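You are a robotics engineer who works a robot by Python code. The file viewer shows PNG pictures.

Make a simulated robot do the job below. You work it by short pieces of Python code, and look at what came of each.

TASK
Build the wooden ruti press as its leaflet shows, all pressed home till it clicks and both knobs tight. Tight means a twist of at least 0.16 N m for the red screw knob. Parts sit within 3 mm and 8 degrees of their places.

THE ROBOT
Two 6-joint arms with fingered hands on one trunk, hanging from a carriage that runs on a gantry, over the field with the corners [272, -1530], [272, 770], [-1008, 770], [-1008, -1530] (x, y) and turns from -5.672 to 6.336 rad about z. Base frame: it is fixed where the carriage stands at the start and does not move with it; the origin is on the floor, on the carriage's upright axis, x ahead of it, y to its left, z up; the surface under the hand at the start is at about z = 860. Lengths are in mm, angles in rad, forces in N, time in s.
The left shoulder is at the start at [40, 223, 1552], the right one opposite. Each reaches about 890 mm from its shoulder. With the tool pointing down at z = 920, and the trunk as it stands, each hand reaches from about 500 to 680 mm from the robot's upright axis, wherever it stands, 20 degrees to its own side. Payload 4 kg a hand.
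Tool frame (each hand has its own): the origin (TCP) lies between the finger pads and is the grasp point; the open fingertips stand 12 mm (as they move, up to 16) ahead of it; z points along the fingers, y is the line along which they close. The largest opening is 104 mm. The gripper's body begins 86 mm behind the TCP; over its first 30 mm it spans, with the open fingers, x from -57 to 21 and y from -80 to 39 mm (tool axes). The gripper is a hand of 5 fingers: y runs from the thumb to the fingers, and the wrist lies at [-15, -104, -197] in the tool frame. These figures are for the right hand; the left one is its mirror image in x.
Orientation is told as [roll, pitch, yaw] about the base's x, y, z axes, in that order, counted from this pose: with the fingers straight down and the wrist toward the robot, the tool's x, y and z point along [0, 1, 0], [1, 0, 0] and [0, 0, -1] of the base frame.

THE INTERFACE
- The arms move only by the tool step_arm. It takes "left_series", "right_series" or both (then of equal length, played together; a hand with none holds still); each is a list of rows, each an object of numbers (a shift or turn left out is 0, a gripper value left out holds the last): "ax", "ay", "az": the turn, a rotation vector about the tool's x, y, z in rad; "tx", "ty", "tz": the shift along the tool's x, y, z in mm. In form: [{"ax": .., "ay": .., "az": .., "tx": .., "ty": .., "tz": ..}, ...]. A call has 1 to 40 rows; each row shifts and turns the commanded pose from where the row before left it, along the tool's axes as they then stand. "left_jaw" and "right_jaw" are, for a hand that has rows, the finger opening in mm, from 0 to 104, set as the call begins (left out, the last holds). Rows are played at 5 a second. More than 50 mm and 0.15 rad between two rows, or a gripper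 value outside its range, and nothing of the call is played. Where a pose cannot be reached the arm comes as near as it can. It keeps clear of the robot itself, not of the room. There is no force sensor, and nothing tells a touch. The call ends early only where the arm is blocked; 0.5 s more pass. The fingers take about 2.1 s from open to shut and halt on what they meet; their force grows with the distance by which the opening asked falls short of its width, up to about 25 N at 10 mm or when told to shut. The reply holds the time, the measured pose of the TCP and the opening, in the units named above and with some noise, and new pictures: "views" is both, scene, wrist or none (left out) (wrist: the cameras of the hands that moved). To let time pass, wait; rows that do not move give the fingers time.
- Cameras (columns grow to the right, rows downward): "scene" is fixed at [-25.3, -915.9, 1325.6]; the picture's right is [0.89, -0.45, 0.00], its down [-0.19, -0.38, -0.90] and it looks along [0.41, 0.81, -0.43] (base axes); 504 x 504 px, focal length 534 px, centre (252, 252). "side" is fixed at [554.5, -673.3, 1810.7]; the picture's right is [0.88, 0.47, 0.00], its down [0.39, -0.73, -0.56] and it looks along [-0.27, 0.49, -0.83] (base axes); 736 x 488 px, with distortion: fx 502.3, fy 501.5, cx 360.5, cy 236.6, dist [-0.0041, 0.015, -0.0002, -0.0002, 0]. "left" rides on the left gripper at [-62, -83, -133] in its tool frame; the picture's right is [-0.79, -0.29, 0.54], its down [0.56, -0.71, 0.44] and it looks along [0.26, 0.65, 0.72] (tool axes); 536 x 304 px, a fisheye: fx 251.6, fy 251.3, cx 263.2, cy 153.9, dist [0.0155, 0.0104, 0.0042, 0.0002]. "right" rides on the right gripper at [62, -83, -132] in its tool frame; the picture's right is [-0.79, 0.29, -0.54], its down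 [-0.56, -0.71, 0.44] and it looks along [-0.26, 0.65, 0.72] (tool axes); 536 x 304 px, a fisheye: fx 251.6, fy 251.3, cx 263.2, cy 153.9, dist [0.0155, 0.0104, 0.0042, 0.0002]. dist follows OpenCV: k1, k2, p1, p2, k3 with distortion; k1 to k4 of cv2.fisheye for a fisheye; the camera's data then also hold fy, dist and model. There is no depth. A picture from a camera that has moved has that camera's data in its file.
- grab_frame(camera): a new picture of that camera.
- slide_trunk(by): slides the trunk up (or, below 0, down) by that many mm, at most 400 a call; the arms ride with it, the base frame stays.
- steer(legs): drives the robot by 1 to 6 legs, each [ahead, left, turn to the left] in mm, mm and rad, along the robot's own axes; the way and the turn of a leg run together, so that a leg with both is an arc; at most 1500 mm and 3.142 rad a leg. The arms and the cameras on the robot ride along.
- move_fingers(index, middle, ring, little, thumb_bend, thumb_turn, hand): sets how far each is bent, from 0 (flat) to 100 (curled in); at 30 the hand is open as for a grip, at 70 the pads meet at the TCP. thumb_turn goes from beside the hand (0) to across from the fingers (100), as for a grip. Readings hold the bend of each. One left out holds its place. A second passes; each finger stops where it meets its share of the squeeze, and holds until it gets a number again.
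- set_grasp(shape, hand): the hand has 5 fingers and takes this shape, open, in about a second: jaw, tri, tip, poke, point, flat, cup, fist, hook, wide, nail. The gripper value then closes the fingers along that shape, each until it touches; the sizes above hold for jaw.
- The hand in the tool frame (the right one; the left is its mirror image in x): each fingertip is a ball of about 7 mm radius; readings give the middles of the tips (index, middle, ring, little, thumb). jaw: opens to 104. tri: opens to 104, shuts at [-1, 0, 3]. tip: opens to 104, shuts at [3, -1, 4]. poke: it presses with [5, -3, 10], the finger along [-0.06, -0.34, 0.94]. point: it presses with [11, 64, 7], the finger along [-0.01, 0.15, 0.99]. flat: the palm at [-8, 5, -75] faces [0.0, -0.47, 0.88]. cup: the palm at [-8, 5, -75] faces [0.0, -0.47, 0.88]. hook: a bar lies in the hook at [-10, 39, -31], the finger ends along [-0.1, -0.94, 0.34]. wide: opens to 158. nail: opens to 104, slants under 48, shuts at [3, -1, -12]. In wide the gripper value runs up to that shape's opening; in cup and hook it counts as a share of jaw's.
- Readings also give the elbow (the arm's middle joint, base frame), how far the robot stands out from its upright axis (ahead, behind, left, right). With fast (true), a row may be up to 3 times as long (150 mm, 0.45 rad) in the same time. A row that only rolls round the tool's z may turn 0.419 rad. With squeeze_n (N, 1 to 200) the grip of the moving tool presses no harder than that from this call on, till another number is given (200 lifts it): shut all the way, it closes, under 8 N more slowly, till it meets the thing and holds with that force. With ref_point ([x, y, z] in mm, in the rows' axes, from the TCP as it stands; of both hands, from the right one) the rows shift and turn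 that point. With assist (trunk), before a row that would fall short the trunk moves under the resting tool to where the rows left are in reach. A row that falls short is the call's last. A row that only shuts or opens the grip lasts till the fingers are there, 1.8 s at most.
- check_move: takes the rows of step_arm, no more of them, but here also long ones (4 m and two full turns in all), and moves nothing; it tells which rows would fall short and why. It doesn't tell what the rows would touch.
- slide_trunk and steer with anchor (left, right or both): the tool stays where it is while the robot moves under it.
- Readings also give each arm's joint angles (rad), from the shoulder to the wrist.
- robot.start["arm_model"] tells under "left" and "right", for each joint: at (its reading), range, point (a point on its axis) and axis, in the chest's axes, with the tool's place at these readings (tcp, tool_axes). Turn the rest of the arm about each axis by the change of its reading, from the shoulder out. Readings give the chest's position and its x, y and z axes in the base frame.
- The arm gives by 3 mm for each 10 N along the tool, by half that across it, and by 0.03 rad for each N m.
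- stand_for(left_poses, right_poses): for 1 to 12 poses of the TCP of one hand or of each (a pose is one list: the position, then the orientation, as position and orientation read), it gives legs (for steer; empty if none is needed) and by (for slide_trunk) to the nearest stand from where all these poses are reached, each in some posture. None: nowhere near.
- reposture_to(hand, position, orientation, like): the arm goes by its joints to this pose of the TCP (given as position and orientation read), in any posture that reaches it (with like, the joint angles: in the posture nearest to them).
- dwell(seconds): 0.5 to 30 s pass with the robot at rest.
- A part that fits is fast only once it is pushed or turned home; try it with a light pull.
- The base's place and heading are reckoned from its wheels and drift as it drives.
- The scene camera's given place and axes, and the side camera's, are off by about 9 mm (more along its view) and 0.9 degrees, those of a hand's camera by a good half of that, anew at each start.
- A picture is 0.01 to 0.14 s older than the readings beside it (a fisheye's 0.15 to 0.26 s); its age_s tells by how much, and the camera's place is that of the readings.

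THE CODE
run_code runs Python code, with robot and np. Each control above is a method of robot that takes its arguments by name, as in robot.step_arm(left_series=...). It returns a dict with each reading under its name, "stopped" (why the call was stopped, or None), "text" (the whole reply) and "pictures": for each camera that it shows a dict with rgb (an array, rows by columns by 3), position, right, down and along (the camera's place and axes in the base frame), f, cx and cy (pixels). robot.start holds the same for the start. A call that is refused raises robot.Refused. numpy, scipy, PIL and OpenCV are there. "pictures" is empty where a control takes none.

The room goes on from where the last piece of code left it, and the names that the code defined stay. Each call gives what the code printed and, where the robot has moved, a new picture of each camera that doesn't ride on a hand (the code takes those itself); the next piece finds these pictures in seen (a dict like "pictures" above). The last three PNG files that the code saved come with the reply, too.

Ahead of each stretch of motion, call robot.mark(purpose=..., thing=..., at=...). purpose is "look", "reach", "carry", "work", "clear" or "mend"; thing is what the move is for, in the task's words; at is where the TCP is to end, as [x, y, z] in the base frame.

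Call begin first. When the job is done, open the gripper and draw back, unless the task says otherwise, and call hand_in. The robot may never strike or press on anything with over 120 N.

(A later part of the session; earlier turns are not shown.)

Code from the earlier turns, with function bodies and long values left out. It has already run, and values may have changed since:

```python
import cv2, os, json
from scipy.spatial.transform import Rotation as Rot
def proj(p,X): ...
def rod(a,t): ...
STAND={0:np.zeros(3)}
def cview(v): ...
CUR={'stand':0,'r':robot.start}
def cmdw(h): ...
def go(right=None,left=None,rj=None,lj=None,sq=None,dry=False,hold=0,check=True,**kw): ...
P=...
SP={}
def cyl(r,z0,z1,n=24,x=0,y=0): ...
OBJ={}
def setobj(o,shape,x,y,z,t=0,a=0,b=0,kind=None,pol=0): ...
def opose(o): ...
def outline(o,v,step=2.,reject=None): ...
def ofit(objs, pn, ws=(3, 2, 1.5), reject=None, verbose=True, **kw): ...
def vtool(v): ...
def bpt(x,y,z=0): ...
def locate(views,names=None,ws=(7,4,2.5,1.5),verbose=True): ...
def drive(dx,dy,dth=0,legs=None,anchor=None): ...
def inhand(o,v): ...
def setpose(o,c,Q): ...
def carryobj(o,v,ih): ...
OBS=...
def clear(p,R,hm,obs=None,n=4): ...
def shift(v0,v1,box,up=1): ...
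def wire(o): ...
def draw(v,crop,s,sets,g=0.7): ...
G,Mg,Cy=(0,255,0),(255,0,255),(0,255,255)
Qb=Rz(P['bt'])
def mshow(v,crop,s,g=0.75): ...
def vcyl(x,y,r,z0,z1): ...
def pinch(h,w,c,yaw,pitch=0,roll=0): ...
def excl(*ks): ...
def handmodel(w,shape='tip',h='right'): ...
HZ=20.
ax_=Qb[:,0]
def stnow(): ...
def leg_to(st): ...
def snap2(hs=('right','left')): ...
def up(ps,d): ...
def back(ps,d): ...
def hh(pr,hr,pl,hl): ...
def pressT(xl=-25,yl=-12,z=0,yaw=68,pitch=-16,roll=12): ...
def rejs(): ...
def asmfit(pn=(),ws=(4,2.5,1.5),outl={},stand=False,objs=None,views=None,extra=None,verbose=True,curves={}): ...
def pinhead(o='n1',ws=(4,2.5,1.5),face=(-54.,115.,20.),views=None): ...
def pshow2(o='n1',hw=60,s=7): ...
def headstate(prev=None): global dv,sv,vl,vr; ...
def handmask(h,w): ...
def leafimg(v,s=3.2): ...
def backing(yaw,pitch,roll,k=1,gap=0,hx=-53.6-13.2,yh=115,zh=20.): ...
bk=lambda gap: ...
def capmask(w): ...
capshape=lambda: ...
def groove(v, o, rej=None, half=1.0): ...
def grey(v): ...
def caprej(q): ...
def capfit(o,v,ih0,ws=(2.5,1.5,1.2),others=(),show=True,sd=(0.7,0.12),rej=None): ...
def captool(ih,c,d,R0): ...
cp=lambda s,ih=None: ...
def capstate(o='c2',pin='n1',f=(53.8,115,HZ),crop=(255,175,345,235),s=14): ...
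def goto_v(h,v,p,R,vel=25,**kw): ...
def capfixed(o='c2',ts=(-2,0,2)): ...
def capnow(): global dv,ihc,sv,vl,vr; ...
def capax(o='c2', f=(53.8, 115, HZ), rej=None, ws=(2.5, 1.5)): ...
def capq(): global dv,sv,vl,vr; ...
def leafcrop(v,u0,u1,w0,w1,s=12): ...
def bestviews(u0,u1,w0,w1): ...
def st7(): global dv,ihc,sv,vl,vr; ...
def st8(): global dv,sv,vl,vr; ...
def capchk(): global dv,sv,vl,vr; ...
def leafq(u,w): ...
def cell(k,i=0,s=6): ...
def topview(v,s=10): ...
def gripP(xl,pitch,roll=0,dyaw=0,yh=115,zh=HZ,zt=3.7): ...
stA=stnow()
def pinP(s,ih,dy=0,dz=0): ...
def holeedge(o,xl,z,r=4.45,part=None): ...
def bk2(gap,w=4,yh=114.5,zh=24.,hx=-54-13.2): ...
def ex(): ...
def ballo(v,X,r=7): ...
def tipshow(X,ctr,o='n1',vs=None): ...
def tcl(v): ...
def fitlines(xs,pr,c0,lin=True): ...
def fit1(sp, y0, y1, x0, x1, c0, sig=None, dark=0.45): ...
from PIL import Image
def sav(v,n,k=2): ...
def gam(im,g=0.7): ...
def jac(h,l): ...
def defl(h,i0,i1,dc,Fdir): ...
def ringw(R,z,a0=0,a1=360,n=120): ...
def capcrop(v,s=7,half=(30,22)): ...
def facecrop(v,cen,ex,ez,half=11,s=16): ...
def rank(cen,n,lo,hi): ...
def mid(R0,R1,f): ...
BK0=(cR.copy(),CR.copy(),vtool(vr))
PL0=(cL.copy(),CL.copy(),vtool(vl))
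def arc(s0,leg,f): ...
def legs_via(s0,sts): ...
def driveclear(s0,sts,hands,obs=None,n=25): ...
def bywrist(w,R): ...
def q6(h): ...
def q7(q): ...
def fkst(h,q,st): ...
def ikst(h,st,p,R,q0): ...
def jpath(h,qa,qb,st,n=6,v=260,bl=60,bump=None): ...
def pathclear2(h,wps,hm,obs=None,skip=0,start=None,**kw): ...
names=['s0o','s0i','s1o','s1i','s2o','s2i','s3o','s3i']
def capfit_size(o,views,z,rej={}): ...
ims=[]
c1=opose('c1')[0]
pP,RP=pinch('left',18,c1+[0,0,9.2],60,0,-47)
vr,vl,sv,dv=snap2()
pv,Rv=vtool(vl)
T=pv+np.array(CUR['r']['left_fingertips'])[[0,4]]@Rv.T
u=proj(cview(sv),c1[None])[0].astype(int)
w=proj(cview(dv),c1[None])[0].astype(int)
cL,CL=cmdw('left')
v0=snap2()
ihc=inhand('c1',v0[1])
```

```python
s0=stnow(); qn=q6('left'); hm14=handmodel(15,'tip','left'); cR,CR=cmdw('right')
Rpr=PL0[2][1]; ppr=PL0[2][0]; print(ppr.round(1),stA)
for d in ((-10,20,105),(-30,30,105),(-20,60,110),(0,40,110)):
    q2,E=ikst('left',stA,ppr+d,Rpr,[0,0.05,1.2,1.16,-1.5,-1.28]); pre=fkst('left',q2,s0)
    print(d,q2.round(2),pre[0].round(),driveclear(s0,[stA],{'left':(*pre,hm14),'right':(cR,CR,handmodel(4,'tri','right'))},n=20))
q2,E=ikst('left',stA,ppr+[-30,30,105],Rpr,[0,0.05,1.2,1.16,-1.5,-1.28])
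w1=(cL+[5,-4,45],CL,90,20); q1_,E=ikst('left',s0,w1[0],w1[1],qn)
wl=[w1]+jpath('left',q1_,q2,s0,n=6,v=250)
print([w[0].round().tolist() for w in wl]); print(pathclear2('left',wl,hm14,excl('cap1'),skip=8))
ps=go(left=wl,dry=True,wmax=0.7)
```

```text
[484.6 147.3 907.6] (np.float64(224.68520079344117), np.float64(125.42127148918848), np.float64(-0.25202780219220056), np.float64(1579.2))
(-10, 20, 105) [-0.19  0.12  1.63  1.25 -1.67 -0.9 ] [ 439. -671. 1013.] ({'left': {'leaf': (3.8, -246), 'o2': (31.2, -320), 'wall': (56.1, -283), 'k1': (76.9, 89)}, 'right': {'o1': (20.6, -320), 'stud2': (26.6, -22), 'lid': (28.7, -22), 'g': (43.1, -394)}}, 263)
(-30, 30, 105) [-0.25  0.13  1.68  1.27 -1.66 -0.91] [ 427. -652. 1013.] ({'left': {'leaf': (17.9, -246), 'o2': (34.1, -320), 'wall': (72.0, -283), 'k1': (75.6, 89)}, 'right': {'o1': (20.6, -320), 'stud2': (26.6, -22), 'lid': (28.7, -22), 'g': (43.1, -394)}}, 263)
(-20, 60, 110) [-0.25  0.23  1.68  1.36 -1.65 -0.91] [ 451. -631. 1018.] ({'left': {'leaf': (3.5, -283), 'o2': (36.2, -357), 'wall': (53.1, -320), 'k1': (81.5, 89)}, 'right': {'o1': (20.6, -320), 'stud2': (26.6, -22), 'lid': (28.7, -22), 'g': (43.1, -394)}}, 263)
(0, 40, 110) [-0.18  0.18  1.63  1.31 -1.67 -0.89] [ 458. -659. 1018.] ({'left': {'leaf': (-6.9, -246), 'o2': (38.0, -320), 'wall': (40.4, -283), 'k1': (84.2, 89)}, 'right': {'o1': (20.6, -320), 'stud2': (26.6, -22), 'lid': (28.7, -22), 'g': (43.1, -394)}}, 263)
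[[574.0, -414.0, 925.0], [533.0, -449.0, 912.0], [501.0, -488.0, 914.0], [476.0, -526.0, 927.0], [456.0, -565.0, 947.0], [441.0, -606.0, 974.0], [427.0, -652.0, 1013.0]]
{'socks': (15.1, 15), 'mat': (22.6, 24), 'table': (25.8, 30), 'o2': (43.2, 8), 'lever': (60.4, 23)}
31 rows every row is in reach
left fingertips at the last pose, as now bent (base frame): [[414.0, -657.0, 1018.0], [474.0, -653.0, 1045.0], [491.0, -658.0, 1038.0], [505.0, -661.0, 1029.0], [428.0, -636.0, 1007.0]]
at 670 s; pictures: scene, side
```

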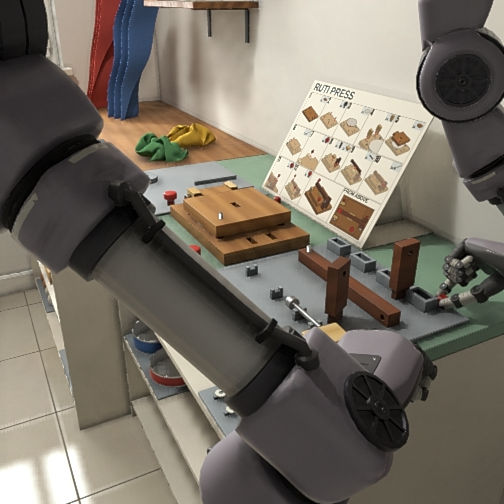

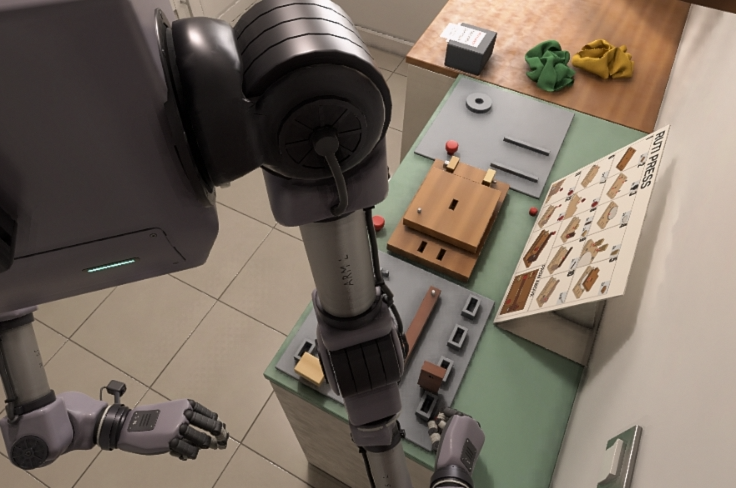

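```python
Rh_=rod([0,1,0],np.radians(-14))@Rpr
q2,E=ikst('left',stA,ppr+[-15,25,100],Rh_,[0,0.05,1.2,1.16,-1.5,-1.28]); pre=fkst('left',q2,s0)
dc=driveclear(s0,[stA],{'left':(*pre,hm14),'right':(cR,CR,handmodel(4,'tri','right'))},n=25); print(q2.round(2),dc)
wl=[w1]+[(w[0]+[0,0,dz],)+tuple(w[1:]) for w,dz in zip(jpath('left',q1_,q2,s0,n=6,v=250),(24,34,32,24,12,0))]
pc_=pathclear2('left',wl,hm14,excl('cap1'),skip=8); print(pc_)
if min(d for d,i in dc[0]['left'].values())>24 and min(d for d,i in pc_.values())>12:
    go(left=wl,wmax=0.7)
    r=drive(0,0,legs=legs_via(stnow(),[stA])); print(r['stopped'],stnow())
    STAND[CUR['stand']]=STAND[13].copy(); SP[CUR['stand']]=STAND[13].copy()
    vr,vl,sv,dv=snap2(); asmfit(ws=(10,7,5,3),stand=True); asmfit(ws=(2.5,1.5),stand=True); print(stnow(),(vtool(vr)[0]-cmdw('right')[0]).round(1),(vtool(vl)[0]-cmdw('left')[0]).round(1))
    carryobj('c1',vl,ihc)
    Image.fromarray(np.vstack([mshow(vr,(100,100,436,304),4),mshow(vl,(200,100,536,304),4)])).save('a.png')
```

```text
[-0.3   0.11  1.79  1.17 -1.56 -1.06] ({'left': {'o2': (26.2, -316), 'leaf': (39.2, -257), 'k1': (69.8, 97), 'lid': (73.7, -20)}, 'right': {'o1': (22.2, -316), 'stud2': (25.6, 9), 'lid': (28.7, -20), 'g': (43.1, -404)}}, 263)
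{'socks': (28.0, 13), 'o2': (43.5, 8), 'mat': (45.1, 8), 'table': (53.1, 8), 'lever': (70.9, 22)}
l t=677.0 pos [ 437.1 -662.6 1009.2] err [-0.   1.3  1.7] roterr [-0.21 -0.14  0.25] w 12.8 chest 1579
r t=681.0 pos [306.  132.7 964.3] err [ 0.3 -0.5 -0.3] roterr [-0.01 -0.02 -0.05] w 3.9 chest 1579
l t=681.0 pos [ 469.4  192.7 1008.2] err [-0.   0.4  0.5] roterr [-0.1  -0.07  0.13] w 14.0 chest 1579
carriage [226.4, 144.8, -0.238]
None (np.float64(224.56192338134076), np.float64(142.47959845188913), np.float64(-0.23723541370154252), np.float64(1578.9))
n 753 med px 0.33 
stand 15 [0.81 2.82] -0.597
{'L@R244': 84, 'Bs@R244': 93, 'k1@R244': 24, 'k2@R244': 66, 'L@L244': 209, 'Bs@L244': 181, 'k1@L244': 29, 'k2@L244': 52} {'R244': [0.2, 0.2, 0.8], 'L244': [-0.2, -0.0, -1.2]}
n 733 med px 0.26 
stand 15 [0.25 2.87] -0.625
{'L@R244': 84, 'Bs@R244': 82, 'k1@R244': 23, 'k2@R244': 63, 'L@L244': 211, 'Bs@L244': 175, 'k1@L244': 29, 'k2@L244': 51} {'R244': [-0.2, 0.0, 1.6], 'L244': [0.2, 0.1, -1.8]}
(np.float64(225.04878140612539), np.float64(149.88780266155354), np.float64(-0.24854517097333462), np.float64(1578.9)) [ 0.8 -1.   0.2] [-1.3  0.9 -0.5]
at 681 s; pictures: scene, side, a.png
```

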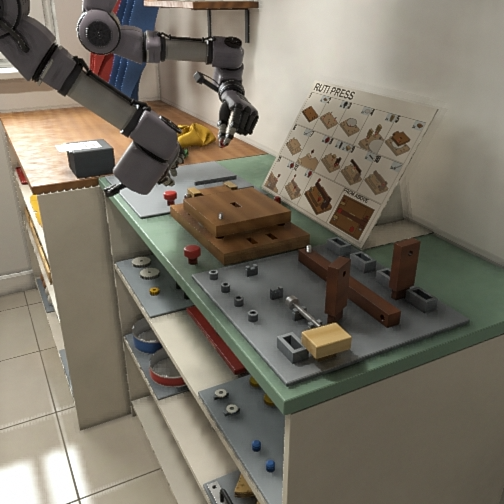

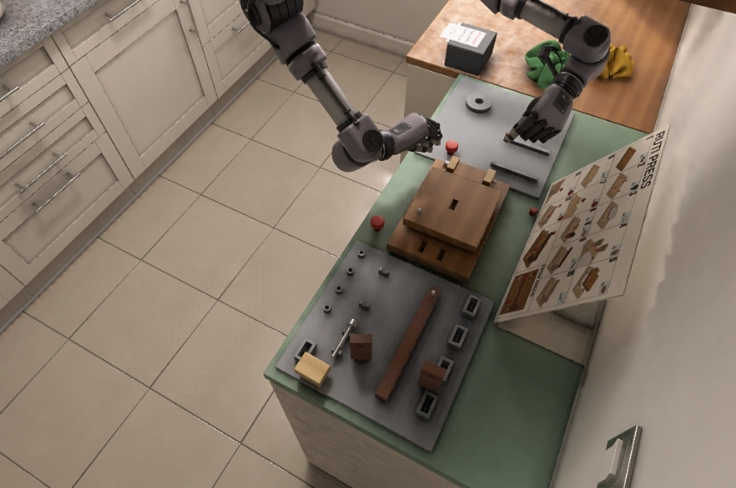

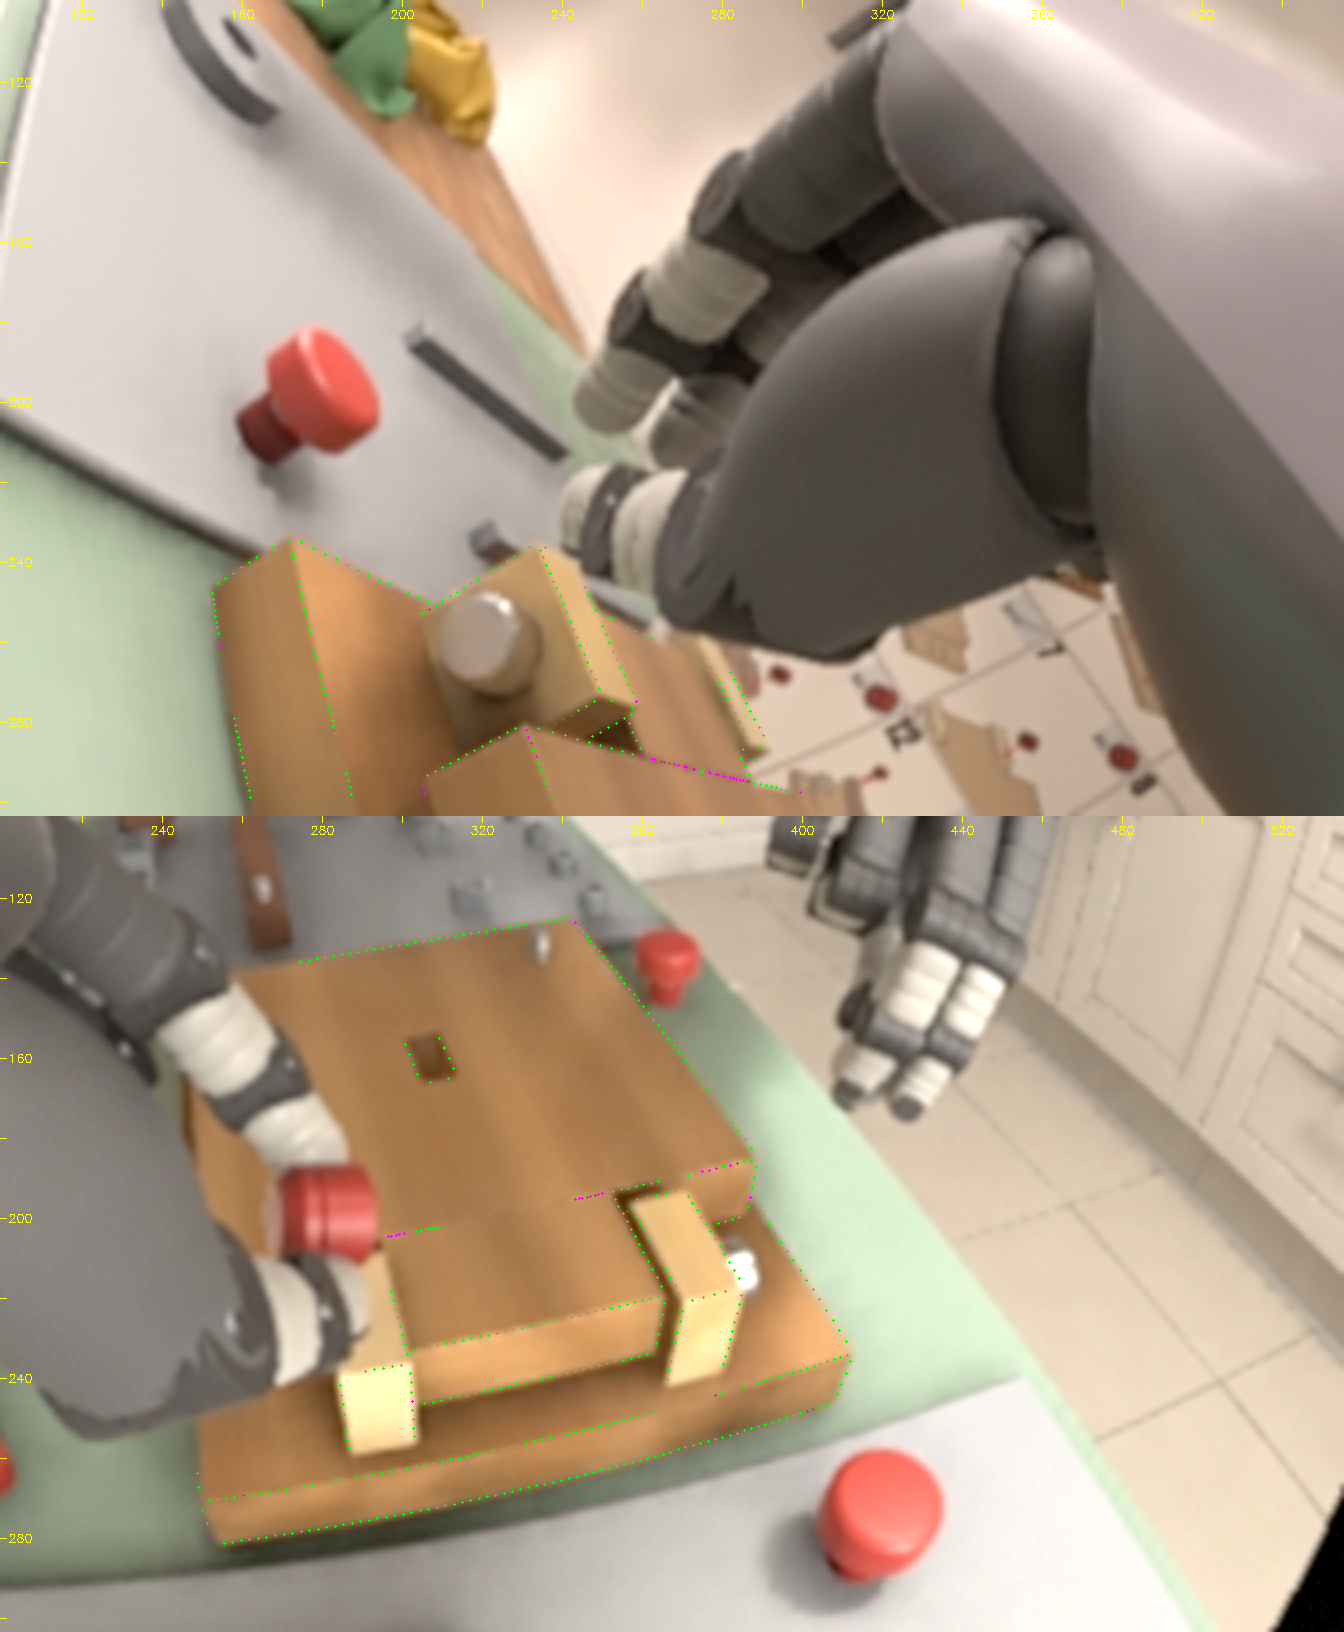

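```python
Image.fromarray(np.hstack([draw(v,(255,178,305,222),11,[],g=0.6) for v in ('L222','L213',vl)])).save('a.png')
```

```text
at 681 s; pictures: a.png
```

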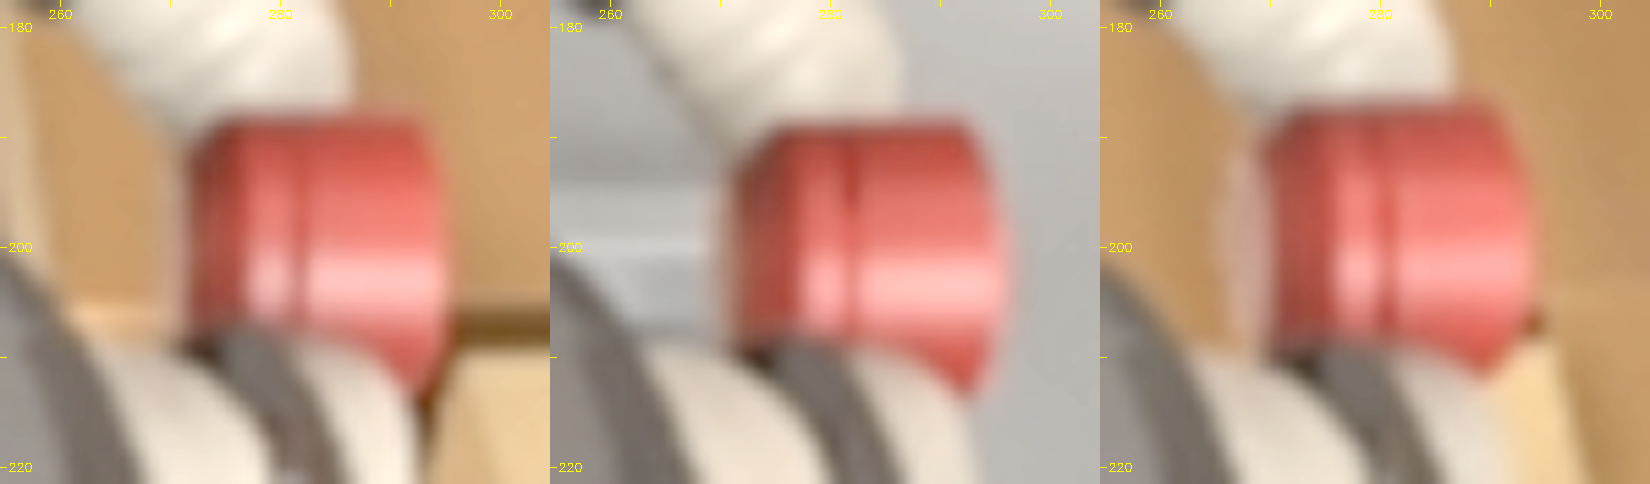

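```python
setpose('c1',np.array([575.3,139.3,859.3]),np.eye(3)); OBS['cap1']=vcyl(575.3,139.3,9,859,874); carryobj('c2',vl,ihc)
ih2=capfit('c2',vl,ihc,rej=lambda q:(q[1]>206.5 and q[0]<287.5) or q[0]<270); 
pv,Rv=vtool(vl); cL,CL=cmdw('left'); cR,CR=cmdw('right')
a0=ihc[1][:,2]*0.5+ih2[1][:,2]*0.5; a0/=np.linalg.norm(a0); ihc=(ih2[0]+8.8*ih2[1][:,2]-8.8*a0,Rot.align_vectors([a0],[ih2[1][:,2]])[0].as_matrix()@ih2[1])
pT,RT=captool(ihc,bpt(53.8+15.5,115.2,HZ-0.3),ax_,Rpr); print(pT.round(1),clear(pT,RT,hm14),clear(pT-14*ax_,RT,handmodel(24,'tip','left')))
wl=[(pT+[8,4,40],RT,150,20),(pT+[1,0,0],RT,60)]
pb=bk2(3); print(pb[0].round(1),BK0[2][0].round(1),BK0[0].round(1))
wr=[(pb[0]+[-9,0,14],pb[1],60,8),(*pb,25)]
print(pathclear2('left',wl,hm14),pathclear2('right',wr,handmodel(4,'tri','right')))
go(left=wl,right=wr,dry=True);
```

```text
cap centre in tool [-3.   -0.35  3.25] axis [ 0.693  0.165 -0.702] turn deg [0.1 1.5] sd [0.18 0.49 0.42] [1.2 1. ]
[492.2 147.6 907. ] {'lid': 5.3, 'base': 6.3, 'leaf': 9.7, 'pin1': 10.3} {'k1': 0.7, 'lid': 2.5, 'base': 5.2, 'pin1': 8.1}
[320.4 140.4 905.4] [323.4 137.1 905.4] [322.7 139.4 905. ]
{'lid': (5.3, 79), 'base': (6.3, 79), 'leaf': (8.9, 78), 'pin1': (11.1, 75), 'k1': (16.4, 79)} {'base': (1.4, 79), 'pin1': (2.1, 78), 'lid': (7.4, 79), 'k2': (15.8, 78), 'table': (29.3, 79)}
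8 rows every row is in reach
left fingertips at the last pose, as now bent (base frame): [[486.0, 135.0, 913.0], [538.0, 167.0, 939.0], [554.0, 170.0, 931.0], [569.0, 173.0, 922.0], [487.0, 161.0, 902.0]]
right fingertips at the last pose, as now bent (base frame): [[319.0, 149.0, 907.0], [332.0, 141.0, 911.0], [311.0, 95.0, 949.0], [320.0, 82.0, 958.0], [320.0, 129.0, 897.0]]
at 681 s; pictures: scene, side, c.png
```

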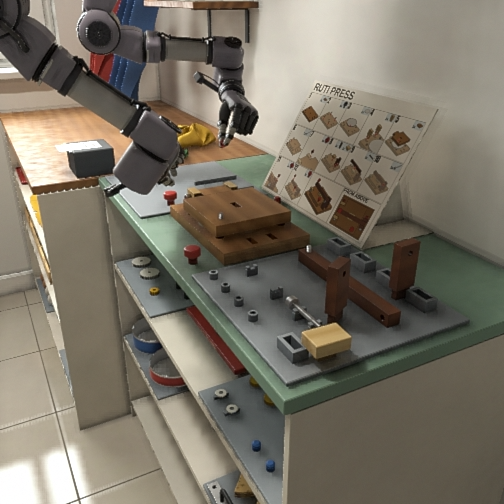

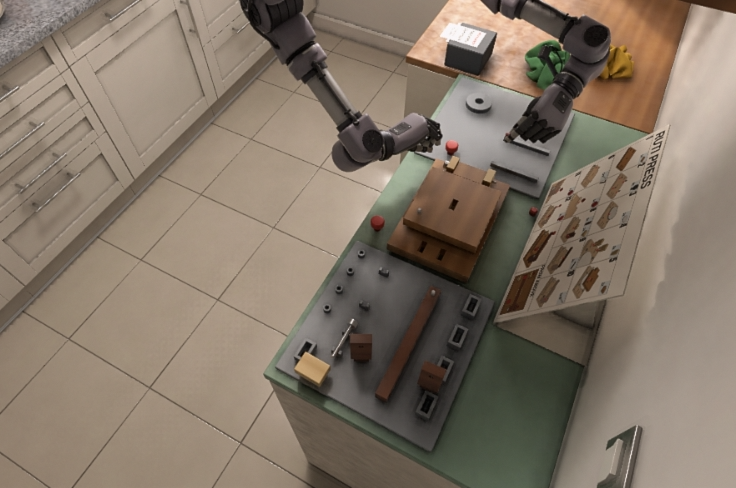

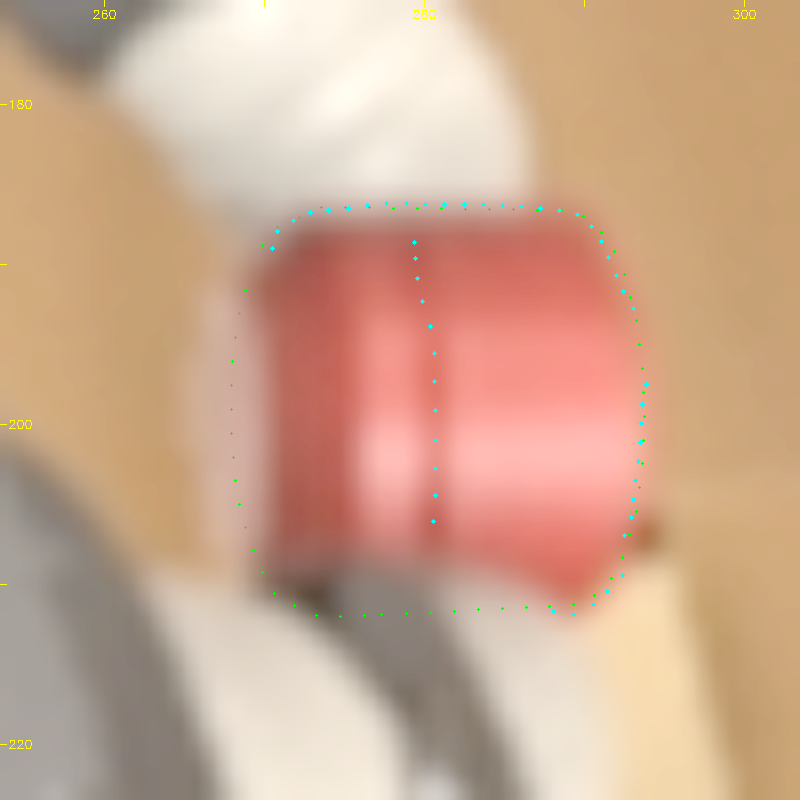

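```python
P['ch']=15.2
robot.mark(purpose='carry',thing='red cap',at=[float(x) for x in pT])
go(left=wl,right=wr)
prev=(vr,vl,sv,dv); ih2=st7(); capfixed()
pv,Rv=vtool(vr); T=pv+np.array(CUR['r']['right_fingertips'])[[0,1,4]]@Rv.T; print(((T-bpt(0,115,HZ))@Qb).round(1))
```

```text
r t=683.1 pos [322.4 141.1 905.4] err [ 2.   0.7 -0. ] roterr [-0.08 -0.01  0.05] w 3.8 chest 1579
l t=683.1 pos [491.2 148.8 907.3] err [-2.1  1.2  0.3] roterr [ 0.03 -0.25 -0.13] w 13.3 chest 1579
tips [[20.6, -11.5, 4.8], [22.1, 14.2, -4.9]] errL [-3.  -0.5 -0.3] errR [ 3.4  1.4 -0.5]
cap centre in tool [-3.28 -0.51  3.43] axis [ 0.734  0.137 -0.665] turn deg [ 0.3 -2.8] sd [0.27 0.48 0.4 ] [1.3 1. ]
cap mouth [13.15 -0.26 -0.05] axis [ 0.999  0.014 -0.051]
pin tip [10.2 -0.  -0.4]
scene shift [0.02 0.01 0.88 4.82] side [ 0.01 -0.02  0.94  1.36]
[[-86.7   8.7  -1.2]
 [-73.6   0.5   3.8]
 [-85.8  -9.5 -10.3]]
at 683 s; pictures: scene, side, b.png, a.png
```

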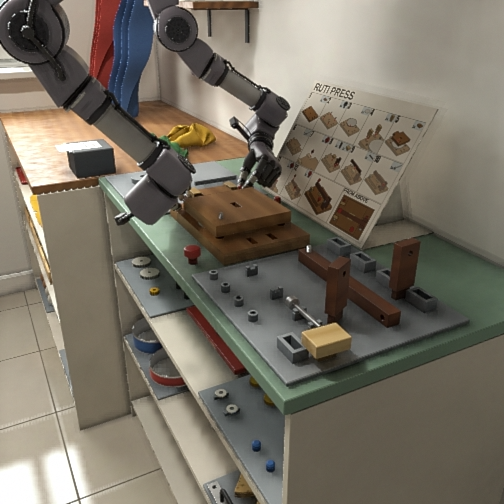

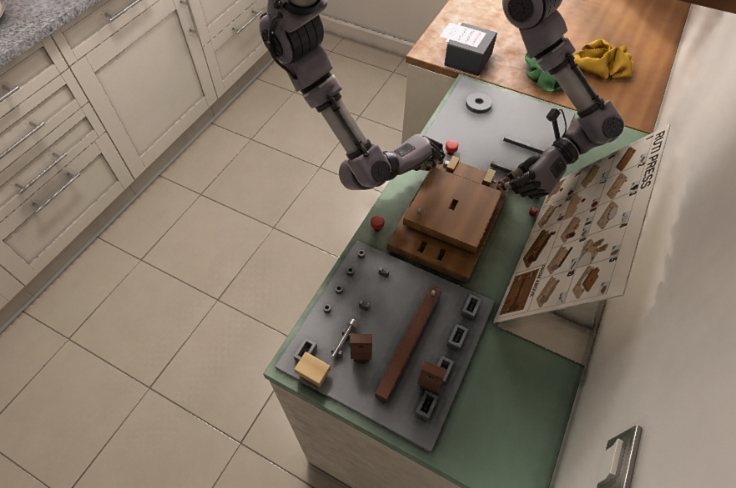

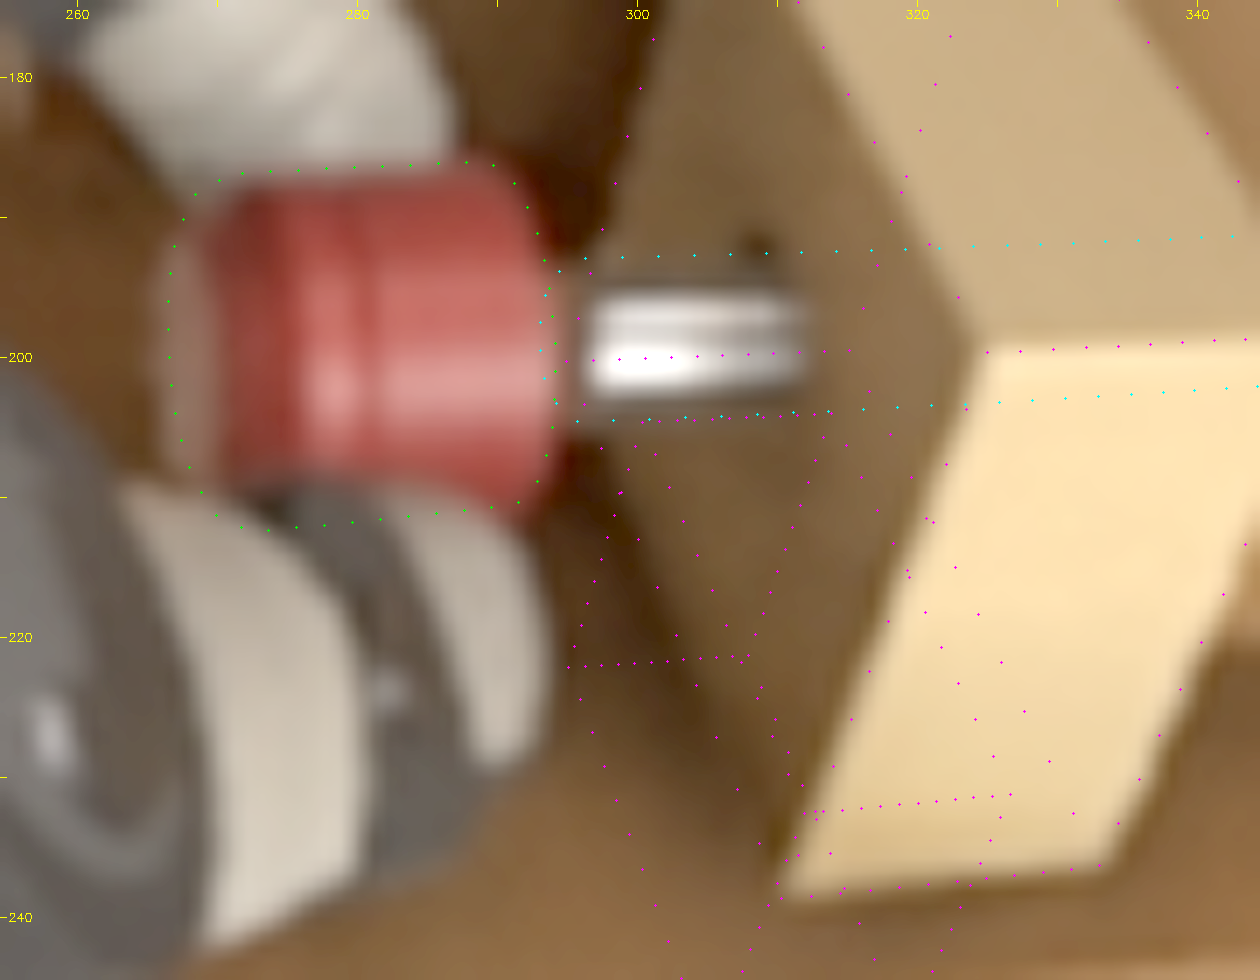

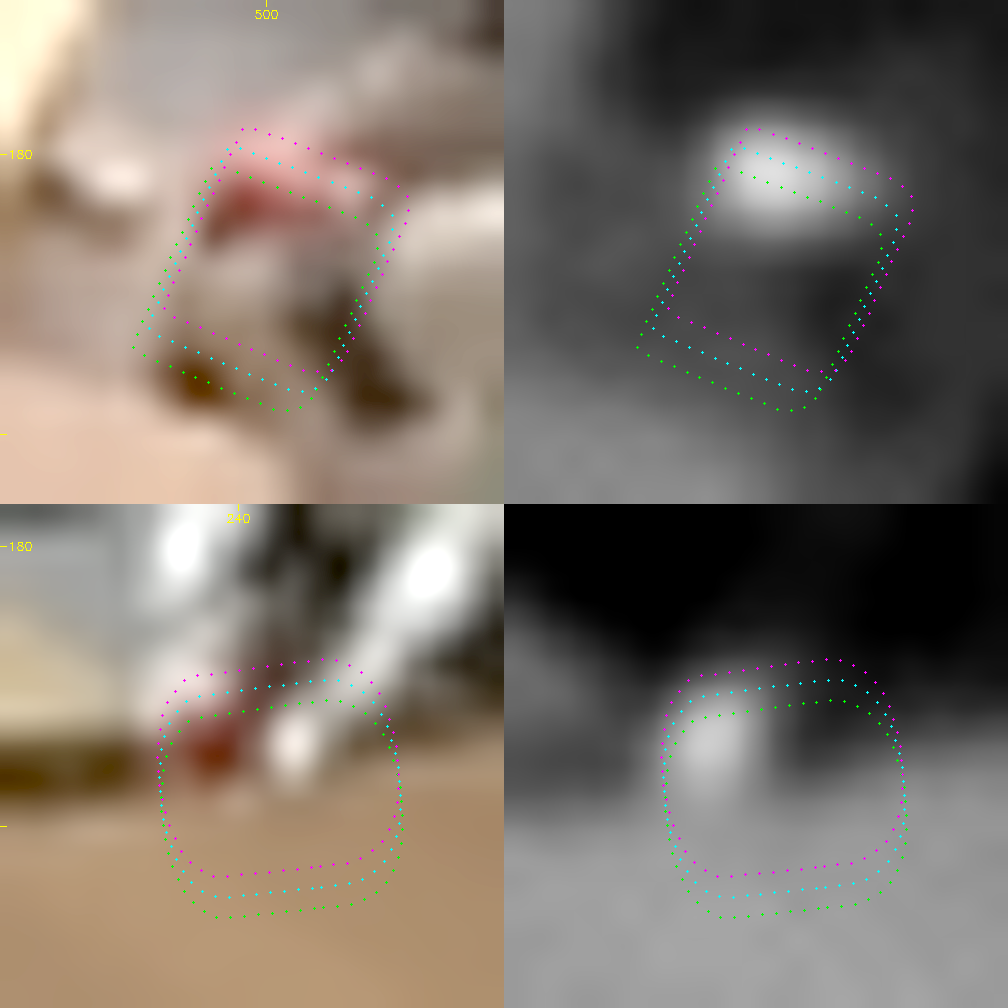

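```python
ihc=ih2; cL,CL=cmdw('left')
robot.mark(purpose='work',thing='red cap',at=[float(x) for x in cL-11*ax_])
go(left=[(cL+Qb@[-1.2,0,-0.7],CL,6,0.5),(cL+Qb@[-10.5,0,-0.7],CL,11)])
prev=(vr,vl,sv,dv); setpose('c2',bpt(53.8+3.5,115,HZ-0.4),opose('c2')[1]); st8()
pv,Rv=vtool(vr); T=pv+np.array(CUR['r']['right_fingertips'])[[0,1,4]]@Rv.T; print(((T-bpt(0,115,HZ))@Qb).round(1)); print('scene shift',shift(prev[2],sv,(215,240,300,268)),'side',shift(prev[3],dv,(385,235,480,285)))
```

```text
l t=684.6 pos [483.9 150.6 908.1] err [1.1 3.1 1.8] roterr [ 0.04 -0.3  -0.  ] w 13.3 chest 1579
tips [[13.5, -10.9, 4.5], [15.0, 14.9, -5.2]] errL [0.4 0.2 0.1] tool [19.6  0.8 -0.8] errR [ 3.4  1.5 -0.4]
cap mouth [ 4.47  0.14 -0.55]
cap mouth [ 4.47  0.14 -0.55] axis [ 1.    -0.     0.001]
pin tip [10.2 -0.  -0.4]
[[-86.6   8.8  -1. ]
 [-73.5   0.6   3.9]
 [-85.8  -9.4 -10.2]]
scene shift [0.02 0.01 0.99 0.3 ] side [0.02 0.02 0.99 0.35]
at 685 s; pictures: scene, side, b.png
```

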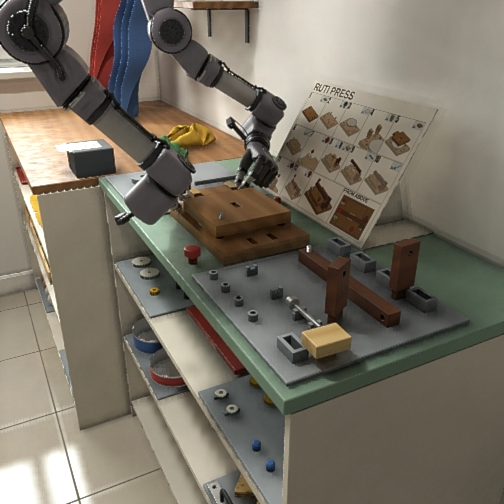

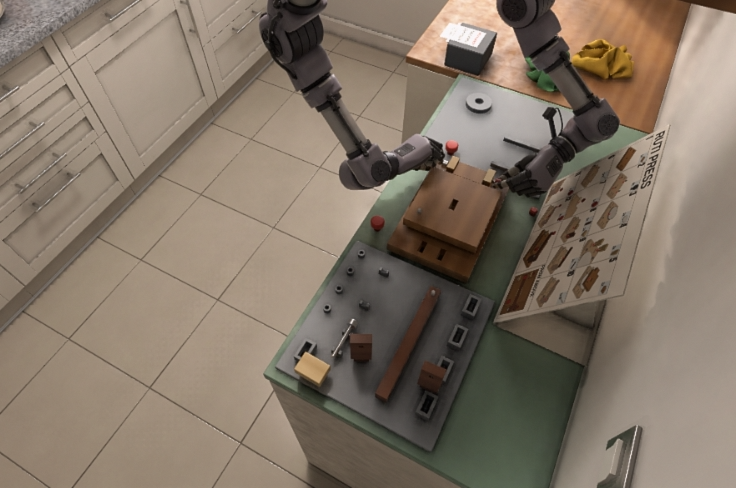

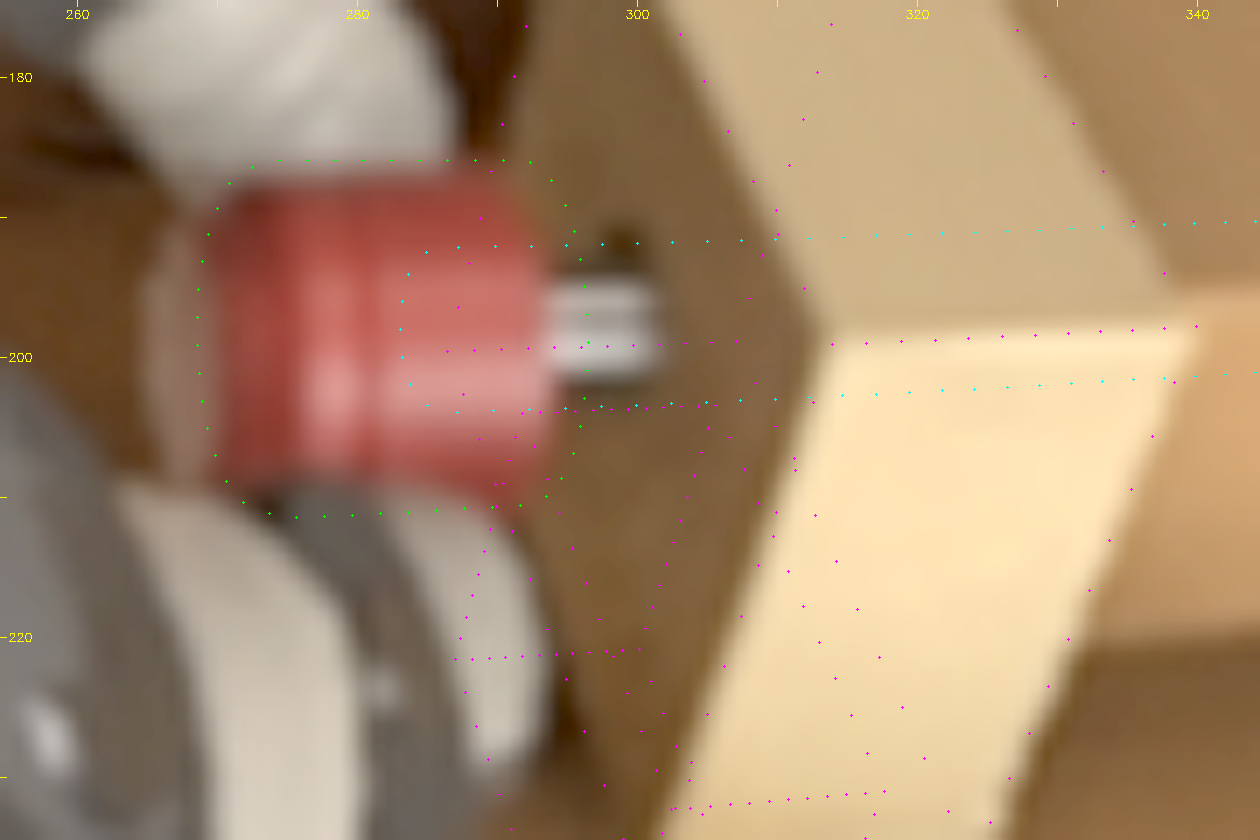

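```python
n0L=cmdw('left'); n0R=cmdw('right'); prev=(vr,vl,sv,dv)
go(left=[(n0L[0]-4.3*ax_,n0L[1],10,1),(n0L[0]-9.5*ax_,n0L[1],10)],right=[(n0R[0]+1.5*ax_,n0R[1],3.5,0.3),(n0R[0]+7*ax_,n0R[1],10)],hold=1,sq=18)
def capm(s=2.,show=True):
    global vr,vl,sv,dv
    vr,vl,sv,dv=snap2(); asmfit(verbose=False)
    pv,Rv=vtool(vl); T=pv+np.array(CUR['r']['left_fingertips'])[[0,4]]@Rv.T; print('tips',((T-bpt(*FACE))@Qb).round(1).tolist(),'errL',(pv-cmdw('left')[0]).round(1),'errR',(vtool(vr)[0]-cmdw('right')[0]).round(1))
    setpose('c2',bpt(*FACE)+s*ax_-[0,0,0.4],Qb@rod([0,1,0],np.pi/2-1e-3)); u=proj(cview(vl),opose('c2')[0])
    x=capax(f=FACE,rej=lambda q:q[0]<u[0]-17 or q[1]>u[1]+6,ws=(3,2,1.5)); u=proj(cview(vl),opose('c2')[0]).astype(int)
    Image.fromarray(draw(vl,(u[0]-40,u[1]-25,u[0]+40,u[1]+30),15,[(outline('c2',vl,step=2)()[0],G),(wire(FK),Mg)],g=0.6)).save('b.png')
    print('scene shift',shift(prev[2],sv,(215,240,300,268)),'side',shift(prev[3],dv,(385,235,480,285))); return x
FACE=(53.8,115,HZ); FK='k1'
capm();
```

```text
r t=686.3 pos [325.4 141.7 905.7] err [-2.   1.2  0.3] roterr [0.09 0.18 0.28] w 4.1 chest 1579
l t=686.3 pos [477.2 148.9 907.1] err [3.9 1.6 0.8] roterr [ 0.26 -0.55  0.35] w 13.3 chest 1579
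tips [[7.0, -11.0, 3.0], [10.0, 12.0, -6.0]] errL [ 3.1 -0.4 -0.1] errR [ 0.4  1.6 -0.4]
cap mouth [ 1.31  0.04 -0.47]
scene shift [ 0.05 -0.    1.02 -0.95] side [ 0.04  0.03  1.01 -0.52]
at 686 s; pictures: scene, side, b.png
```

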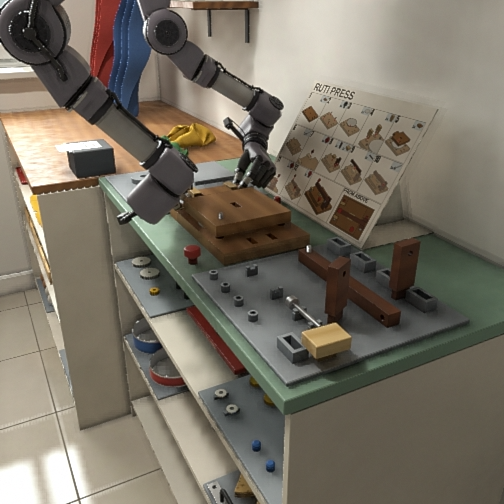

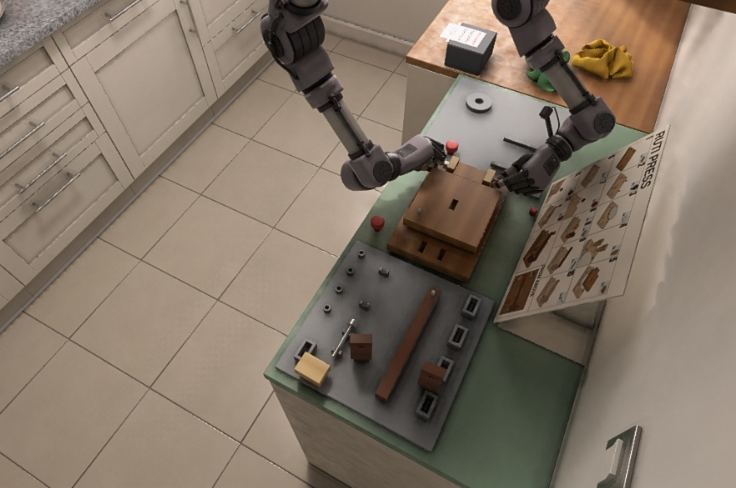

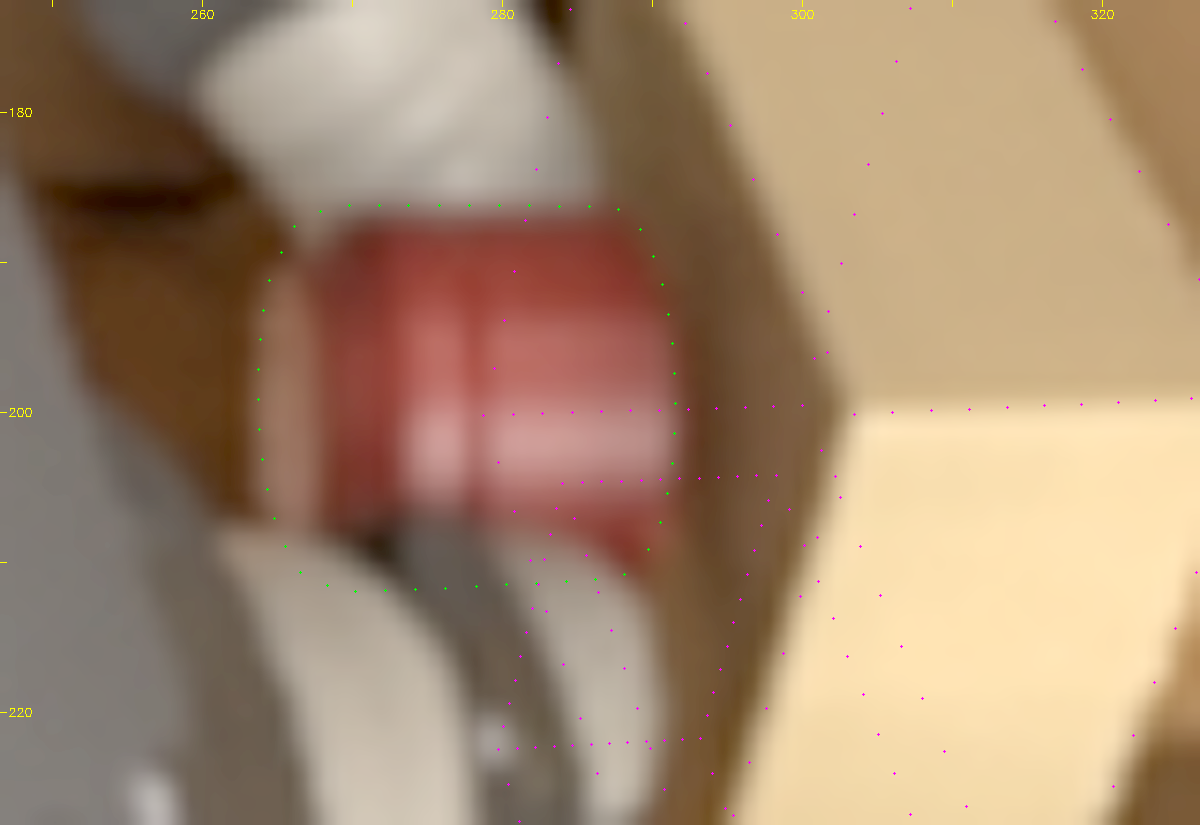

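```python
def rtips():
    pv,Rv=vtool(vr); T=pv+np.array(CUR['r']['right_fingertips'])[[0,1,4]]@Rv.T; print('right tips',((T-bpt(0,FACE[1],FACE[2]))@Qb).round(1).tolist(),CUR['r']['right_fingertips'][1]); return T
T=rtips()
for v in ('R227','R230','R232','R233','R245','R246'):
    print(v,((vtool(v)[0]-bpt(0,115,HZ))@Qb).round(1))
print(vr,((vtool(vr)[0]-bpt(0,115,HZ))@Qb).round(1))
ims=[]
for v in ('D230','D232',prev[3],dv):
    u=proj(cview(v),bpt(-64,115,20)); cr=(int(u[0])-14,int(u[1])-12,int(u[0])+14,int(u[1])+12); ims.append(draw(v,cr,15,[(outline('n1',v,step=1.5)()[0],Cy)],g=0.6))
Image.fromarray(np.hstack(ims)).save('a.png')
```

```text
right tips [[-82.6, 9.0, -1.0], [-71.4, -0.3, 3.6], [-81.7, -9.2, -10.2]] [-9.4, 7.6, 2.7]
R227 [-83.   -2.2  -2.3]
R230 [-82.7  -2.4  -2.1]
R232 [-81.8  -1.9  -2.4]
R233 [-81.9  -1.9  -2.5]
R245 [-86.   -3.1  -2.3]
R246 [-86.   -3.1  -2.2]
R247 [-82.   -2.9  -2.2]
at 686 s; pictures: a.png
```

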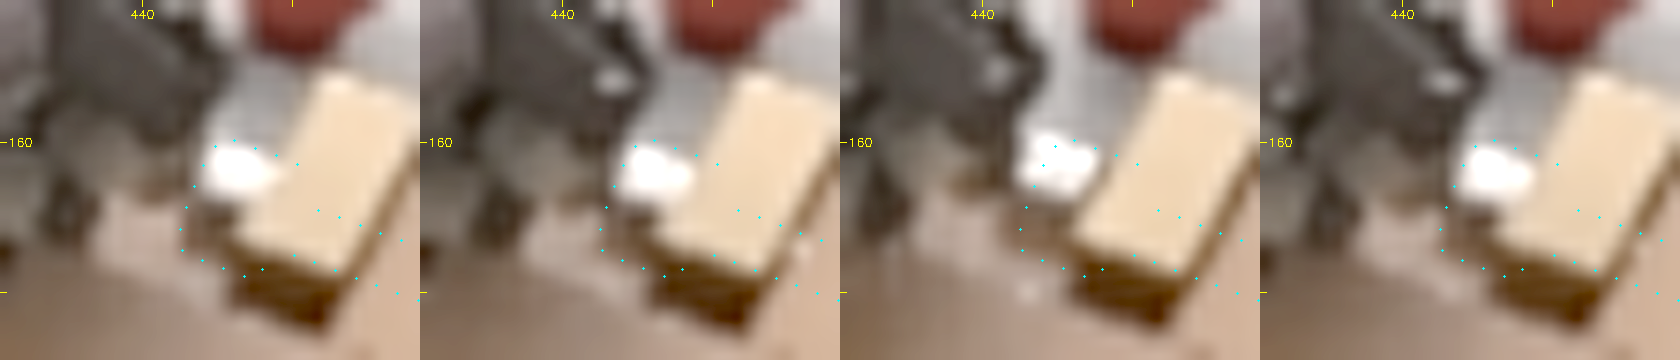

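```python
vl_=vl; keep=opose('c2')
for v in ('L185','L190','L202','L205','L232','L233',vl_):
    vl=v; setpose('c2',bpt(*FACE)+2*ax_-[0,0,0.4],Qb@rod([0,1,0],np.pi/2-1e-3)); u=proj(cview(vl),opose('c2')[0]); print(v,end=' ')
    x=capax(f=FACE,rej=lambda q:q[0]<u[0]-17 or q[1]>u[1]+6,ws=(3,2,1.5))
vl=vl_; setpose('c2',*keep)
ims=[]
for v in ('D244','D245','D246',dv):
    u=proj(cview(v),bpt(-64,115,20)); cr=(int(u[0])-14,int(u[1])-12,int(u[0])+14,int(u[1])+12); ims.append(draw(v,cr,15,[(outline('n1',v,step=1.5)()[0],Cy)],g=0.6))
Image.fromarray(np.hstack(ims)).save('a.png')
Image.fromarray(np.hstack([capcrop(v,9) for v in ('L202','L232',vl)])).save('b.png')
```

```text
L185 cap mouth [ 2.54 -0.37  0.04]
L190 cap mouth [ 1.99 -0.28 -0.06]
L202 cap mouth [ 2.41  0.16 -0.63]
L205 cap mouth [ 2.26 -0.06 -0.35]
L232 cap mouth [ 1.91 -0.28 -0.06]
L233 cap mouth [ 2.8  -0.02 -0.4 ]
L247 cap mouth [ 1.31  0.04 -0.47]
at 686 s; pictures: a.png, b.png
```

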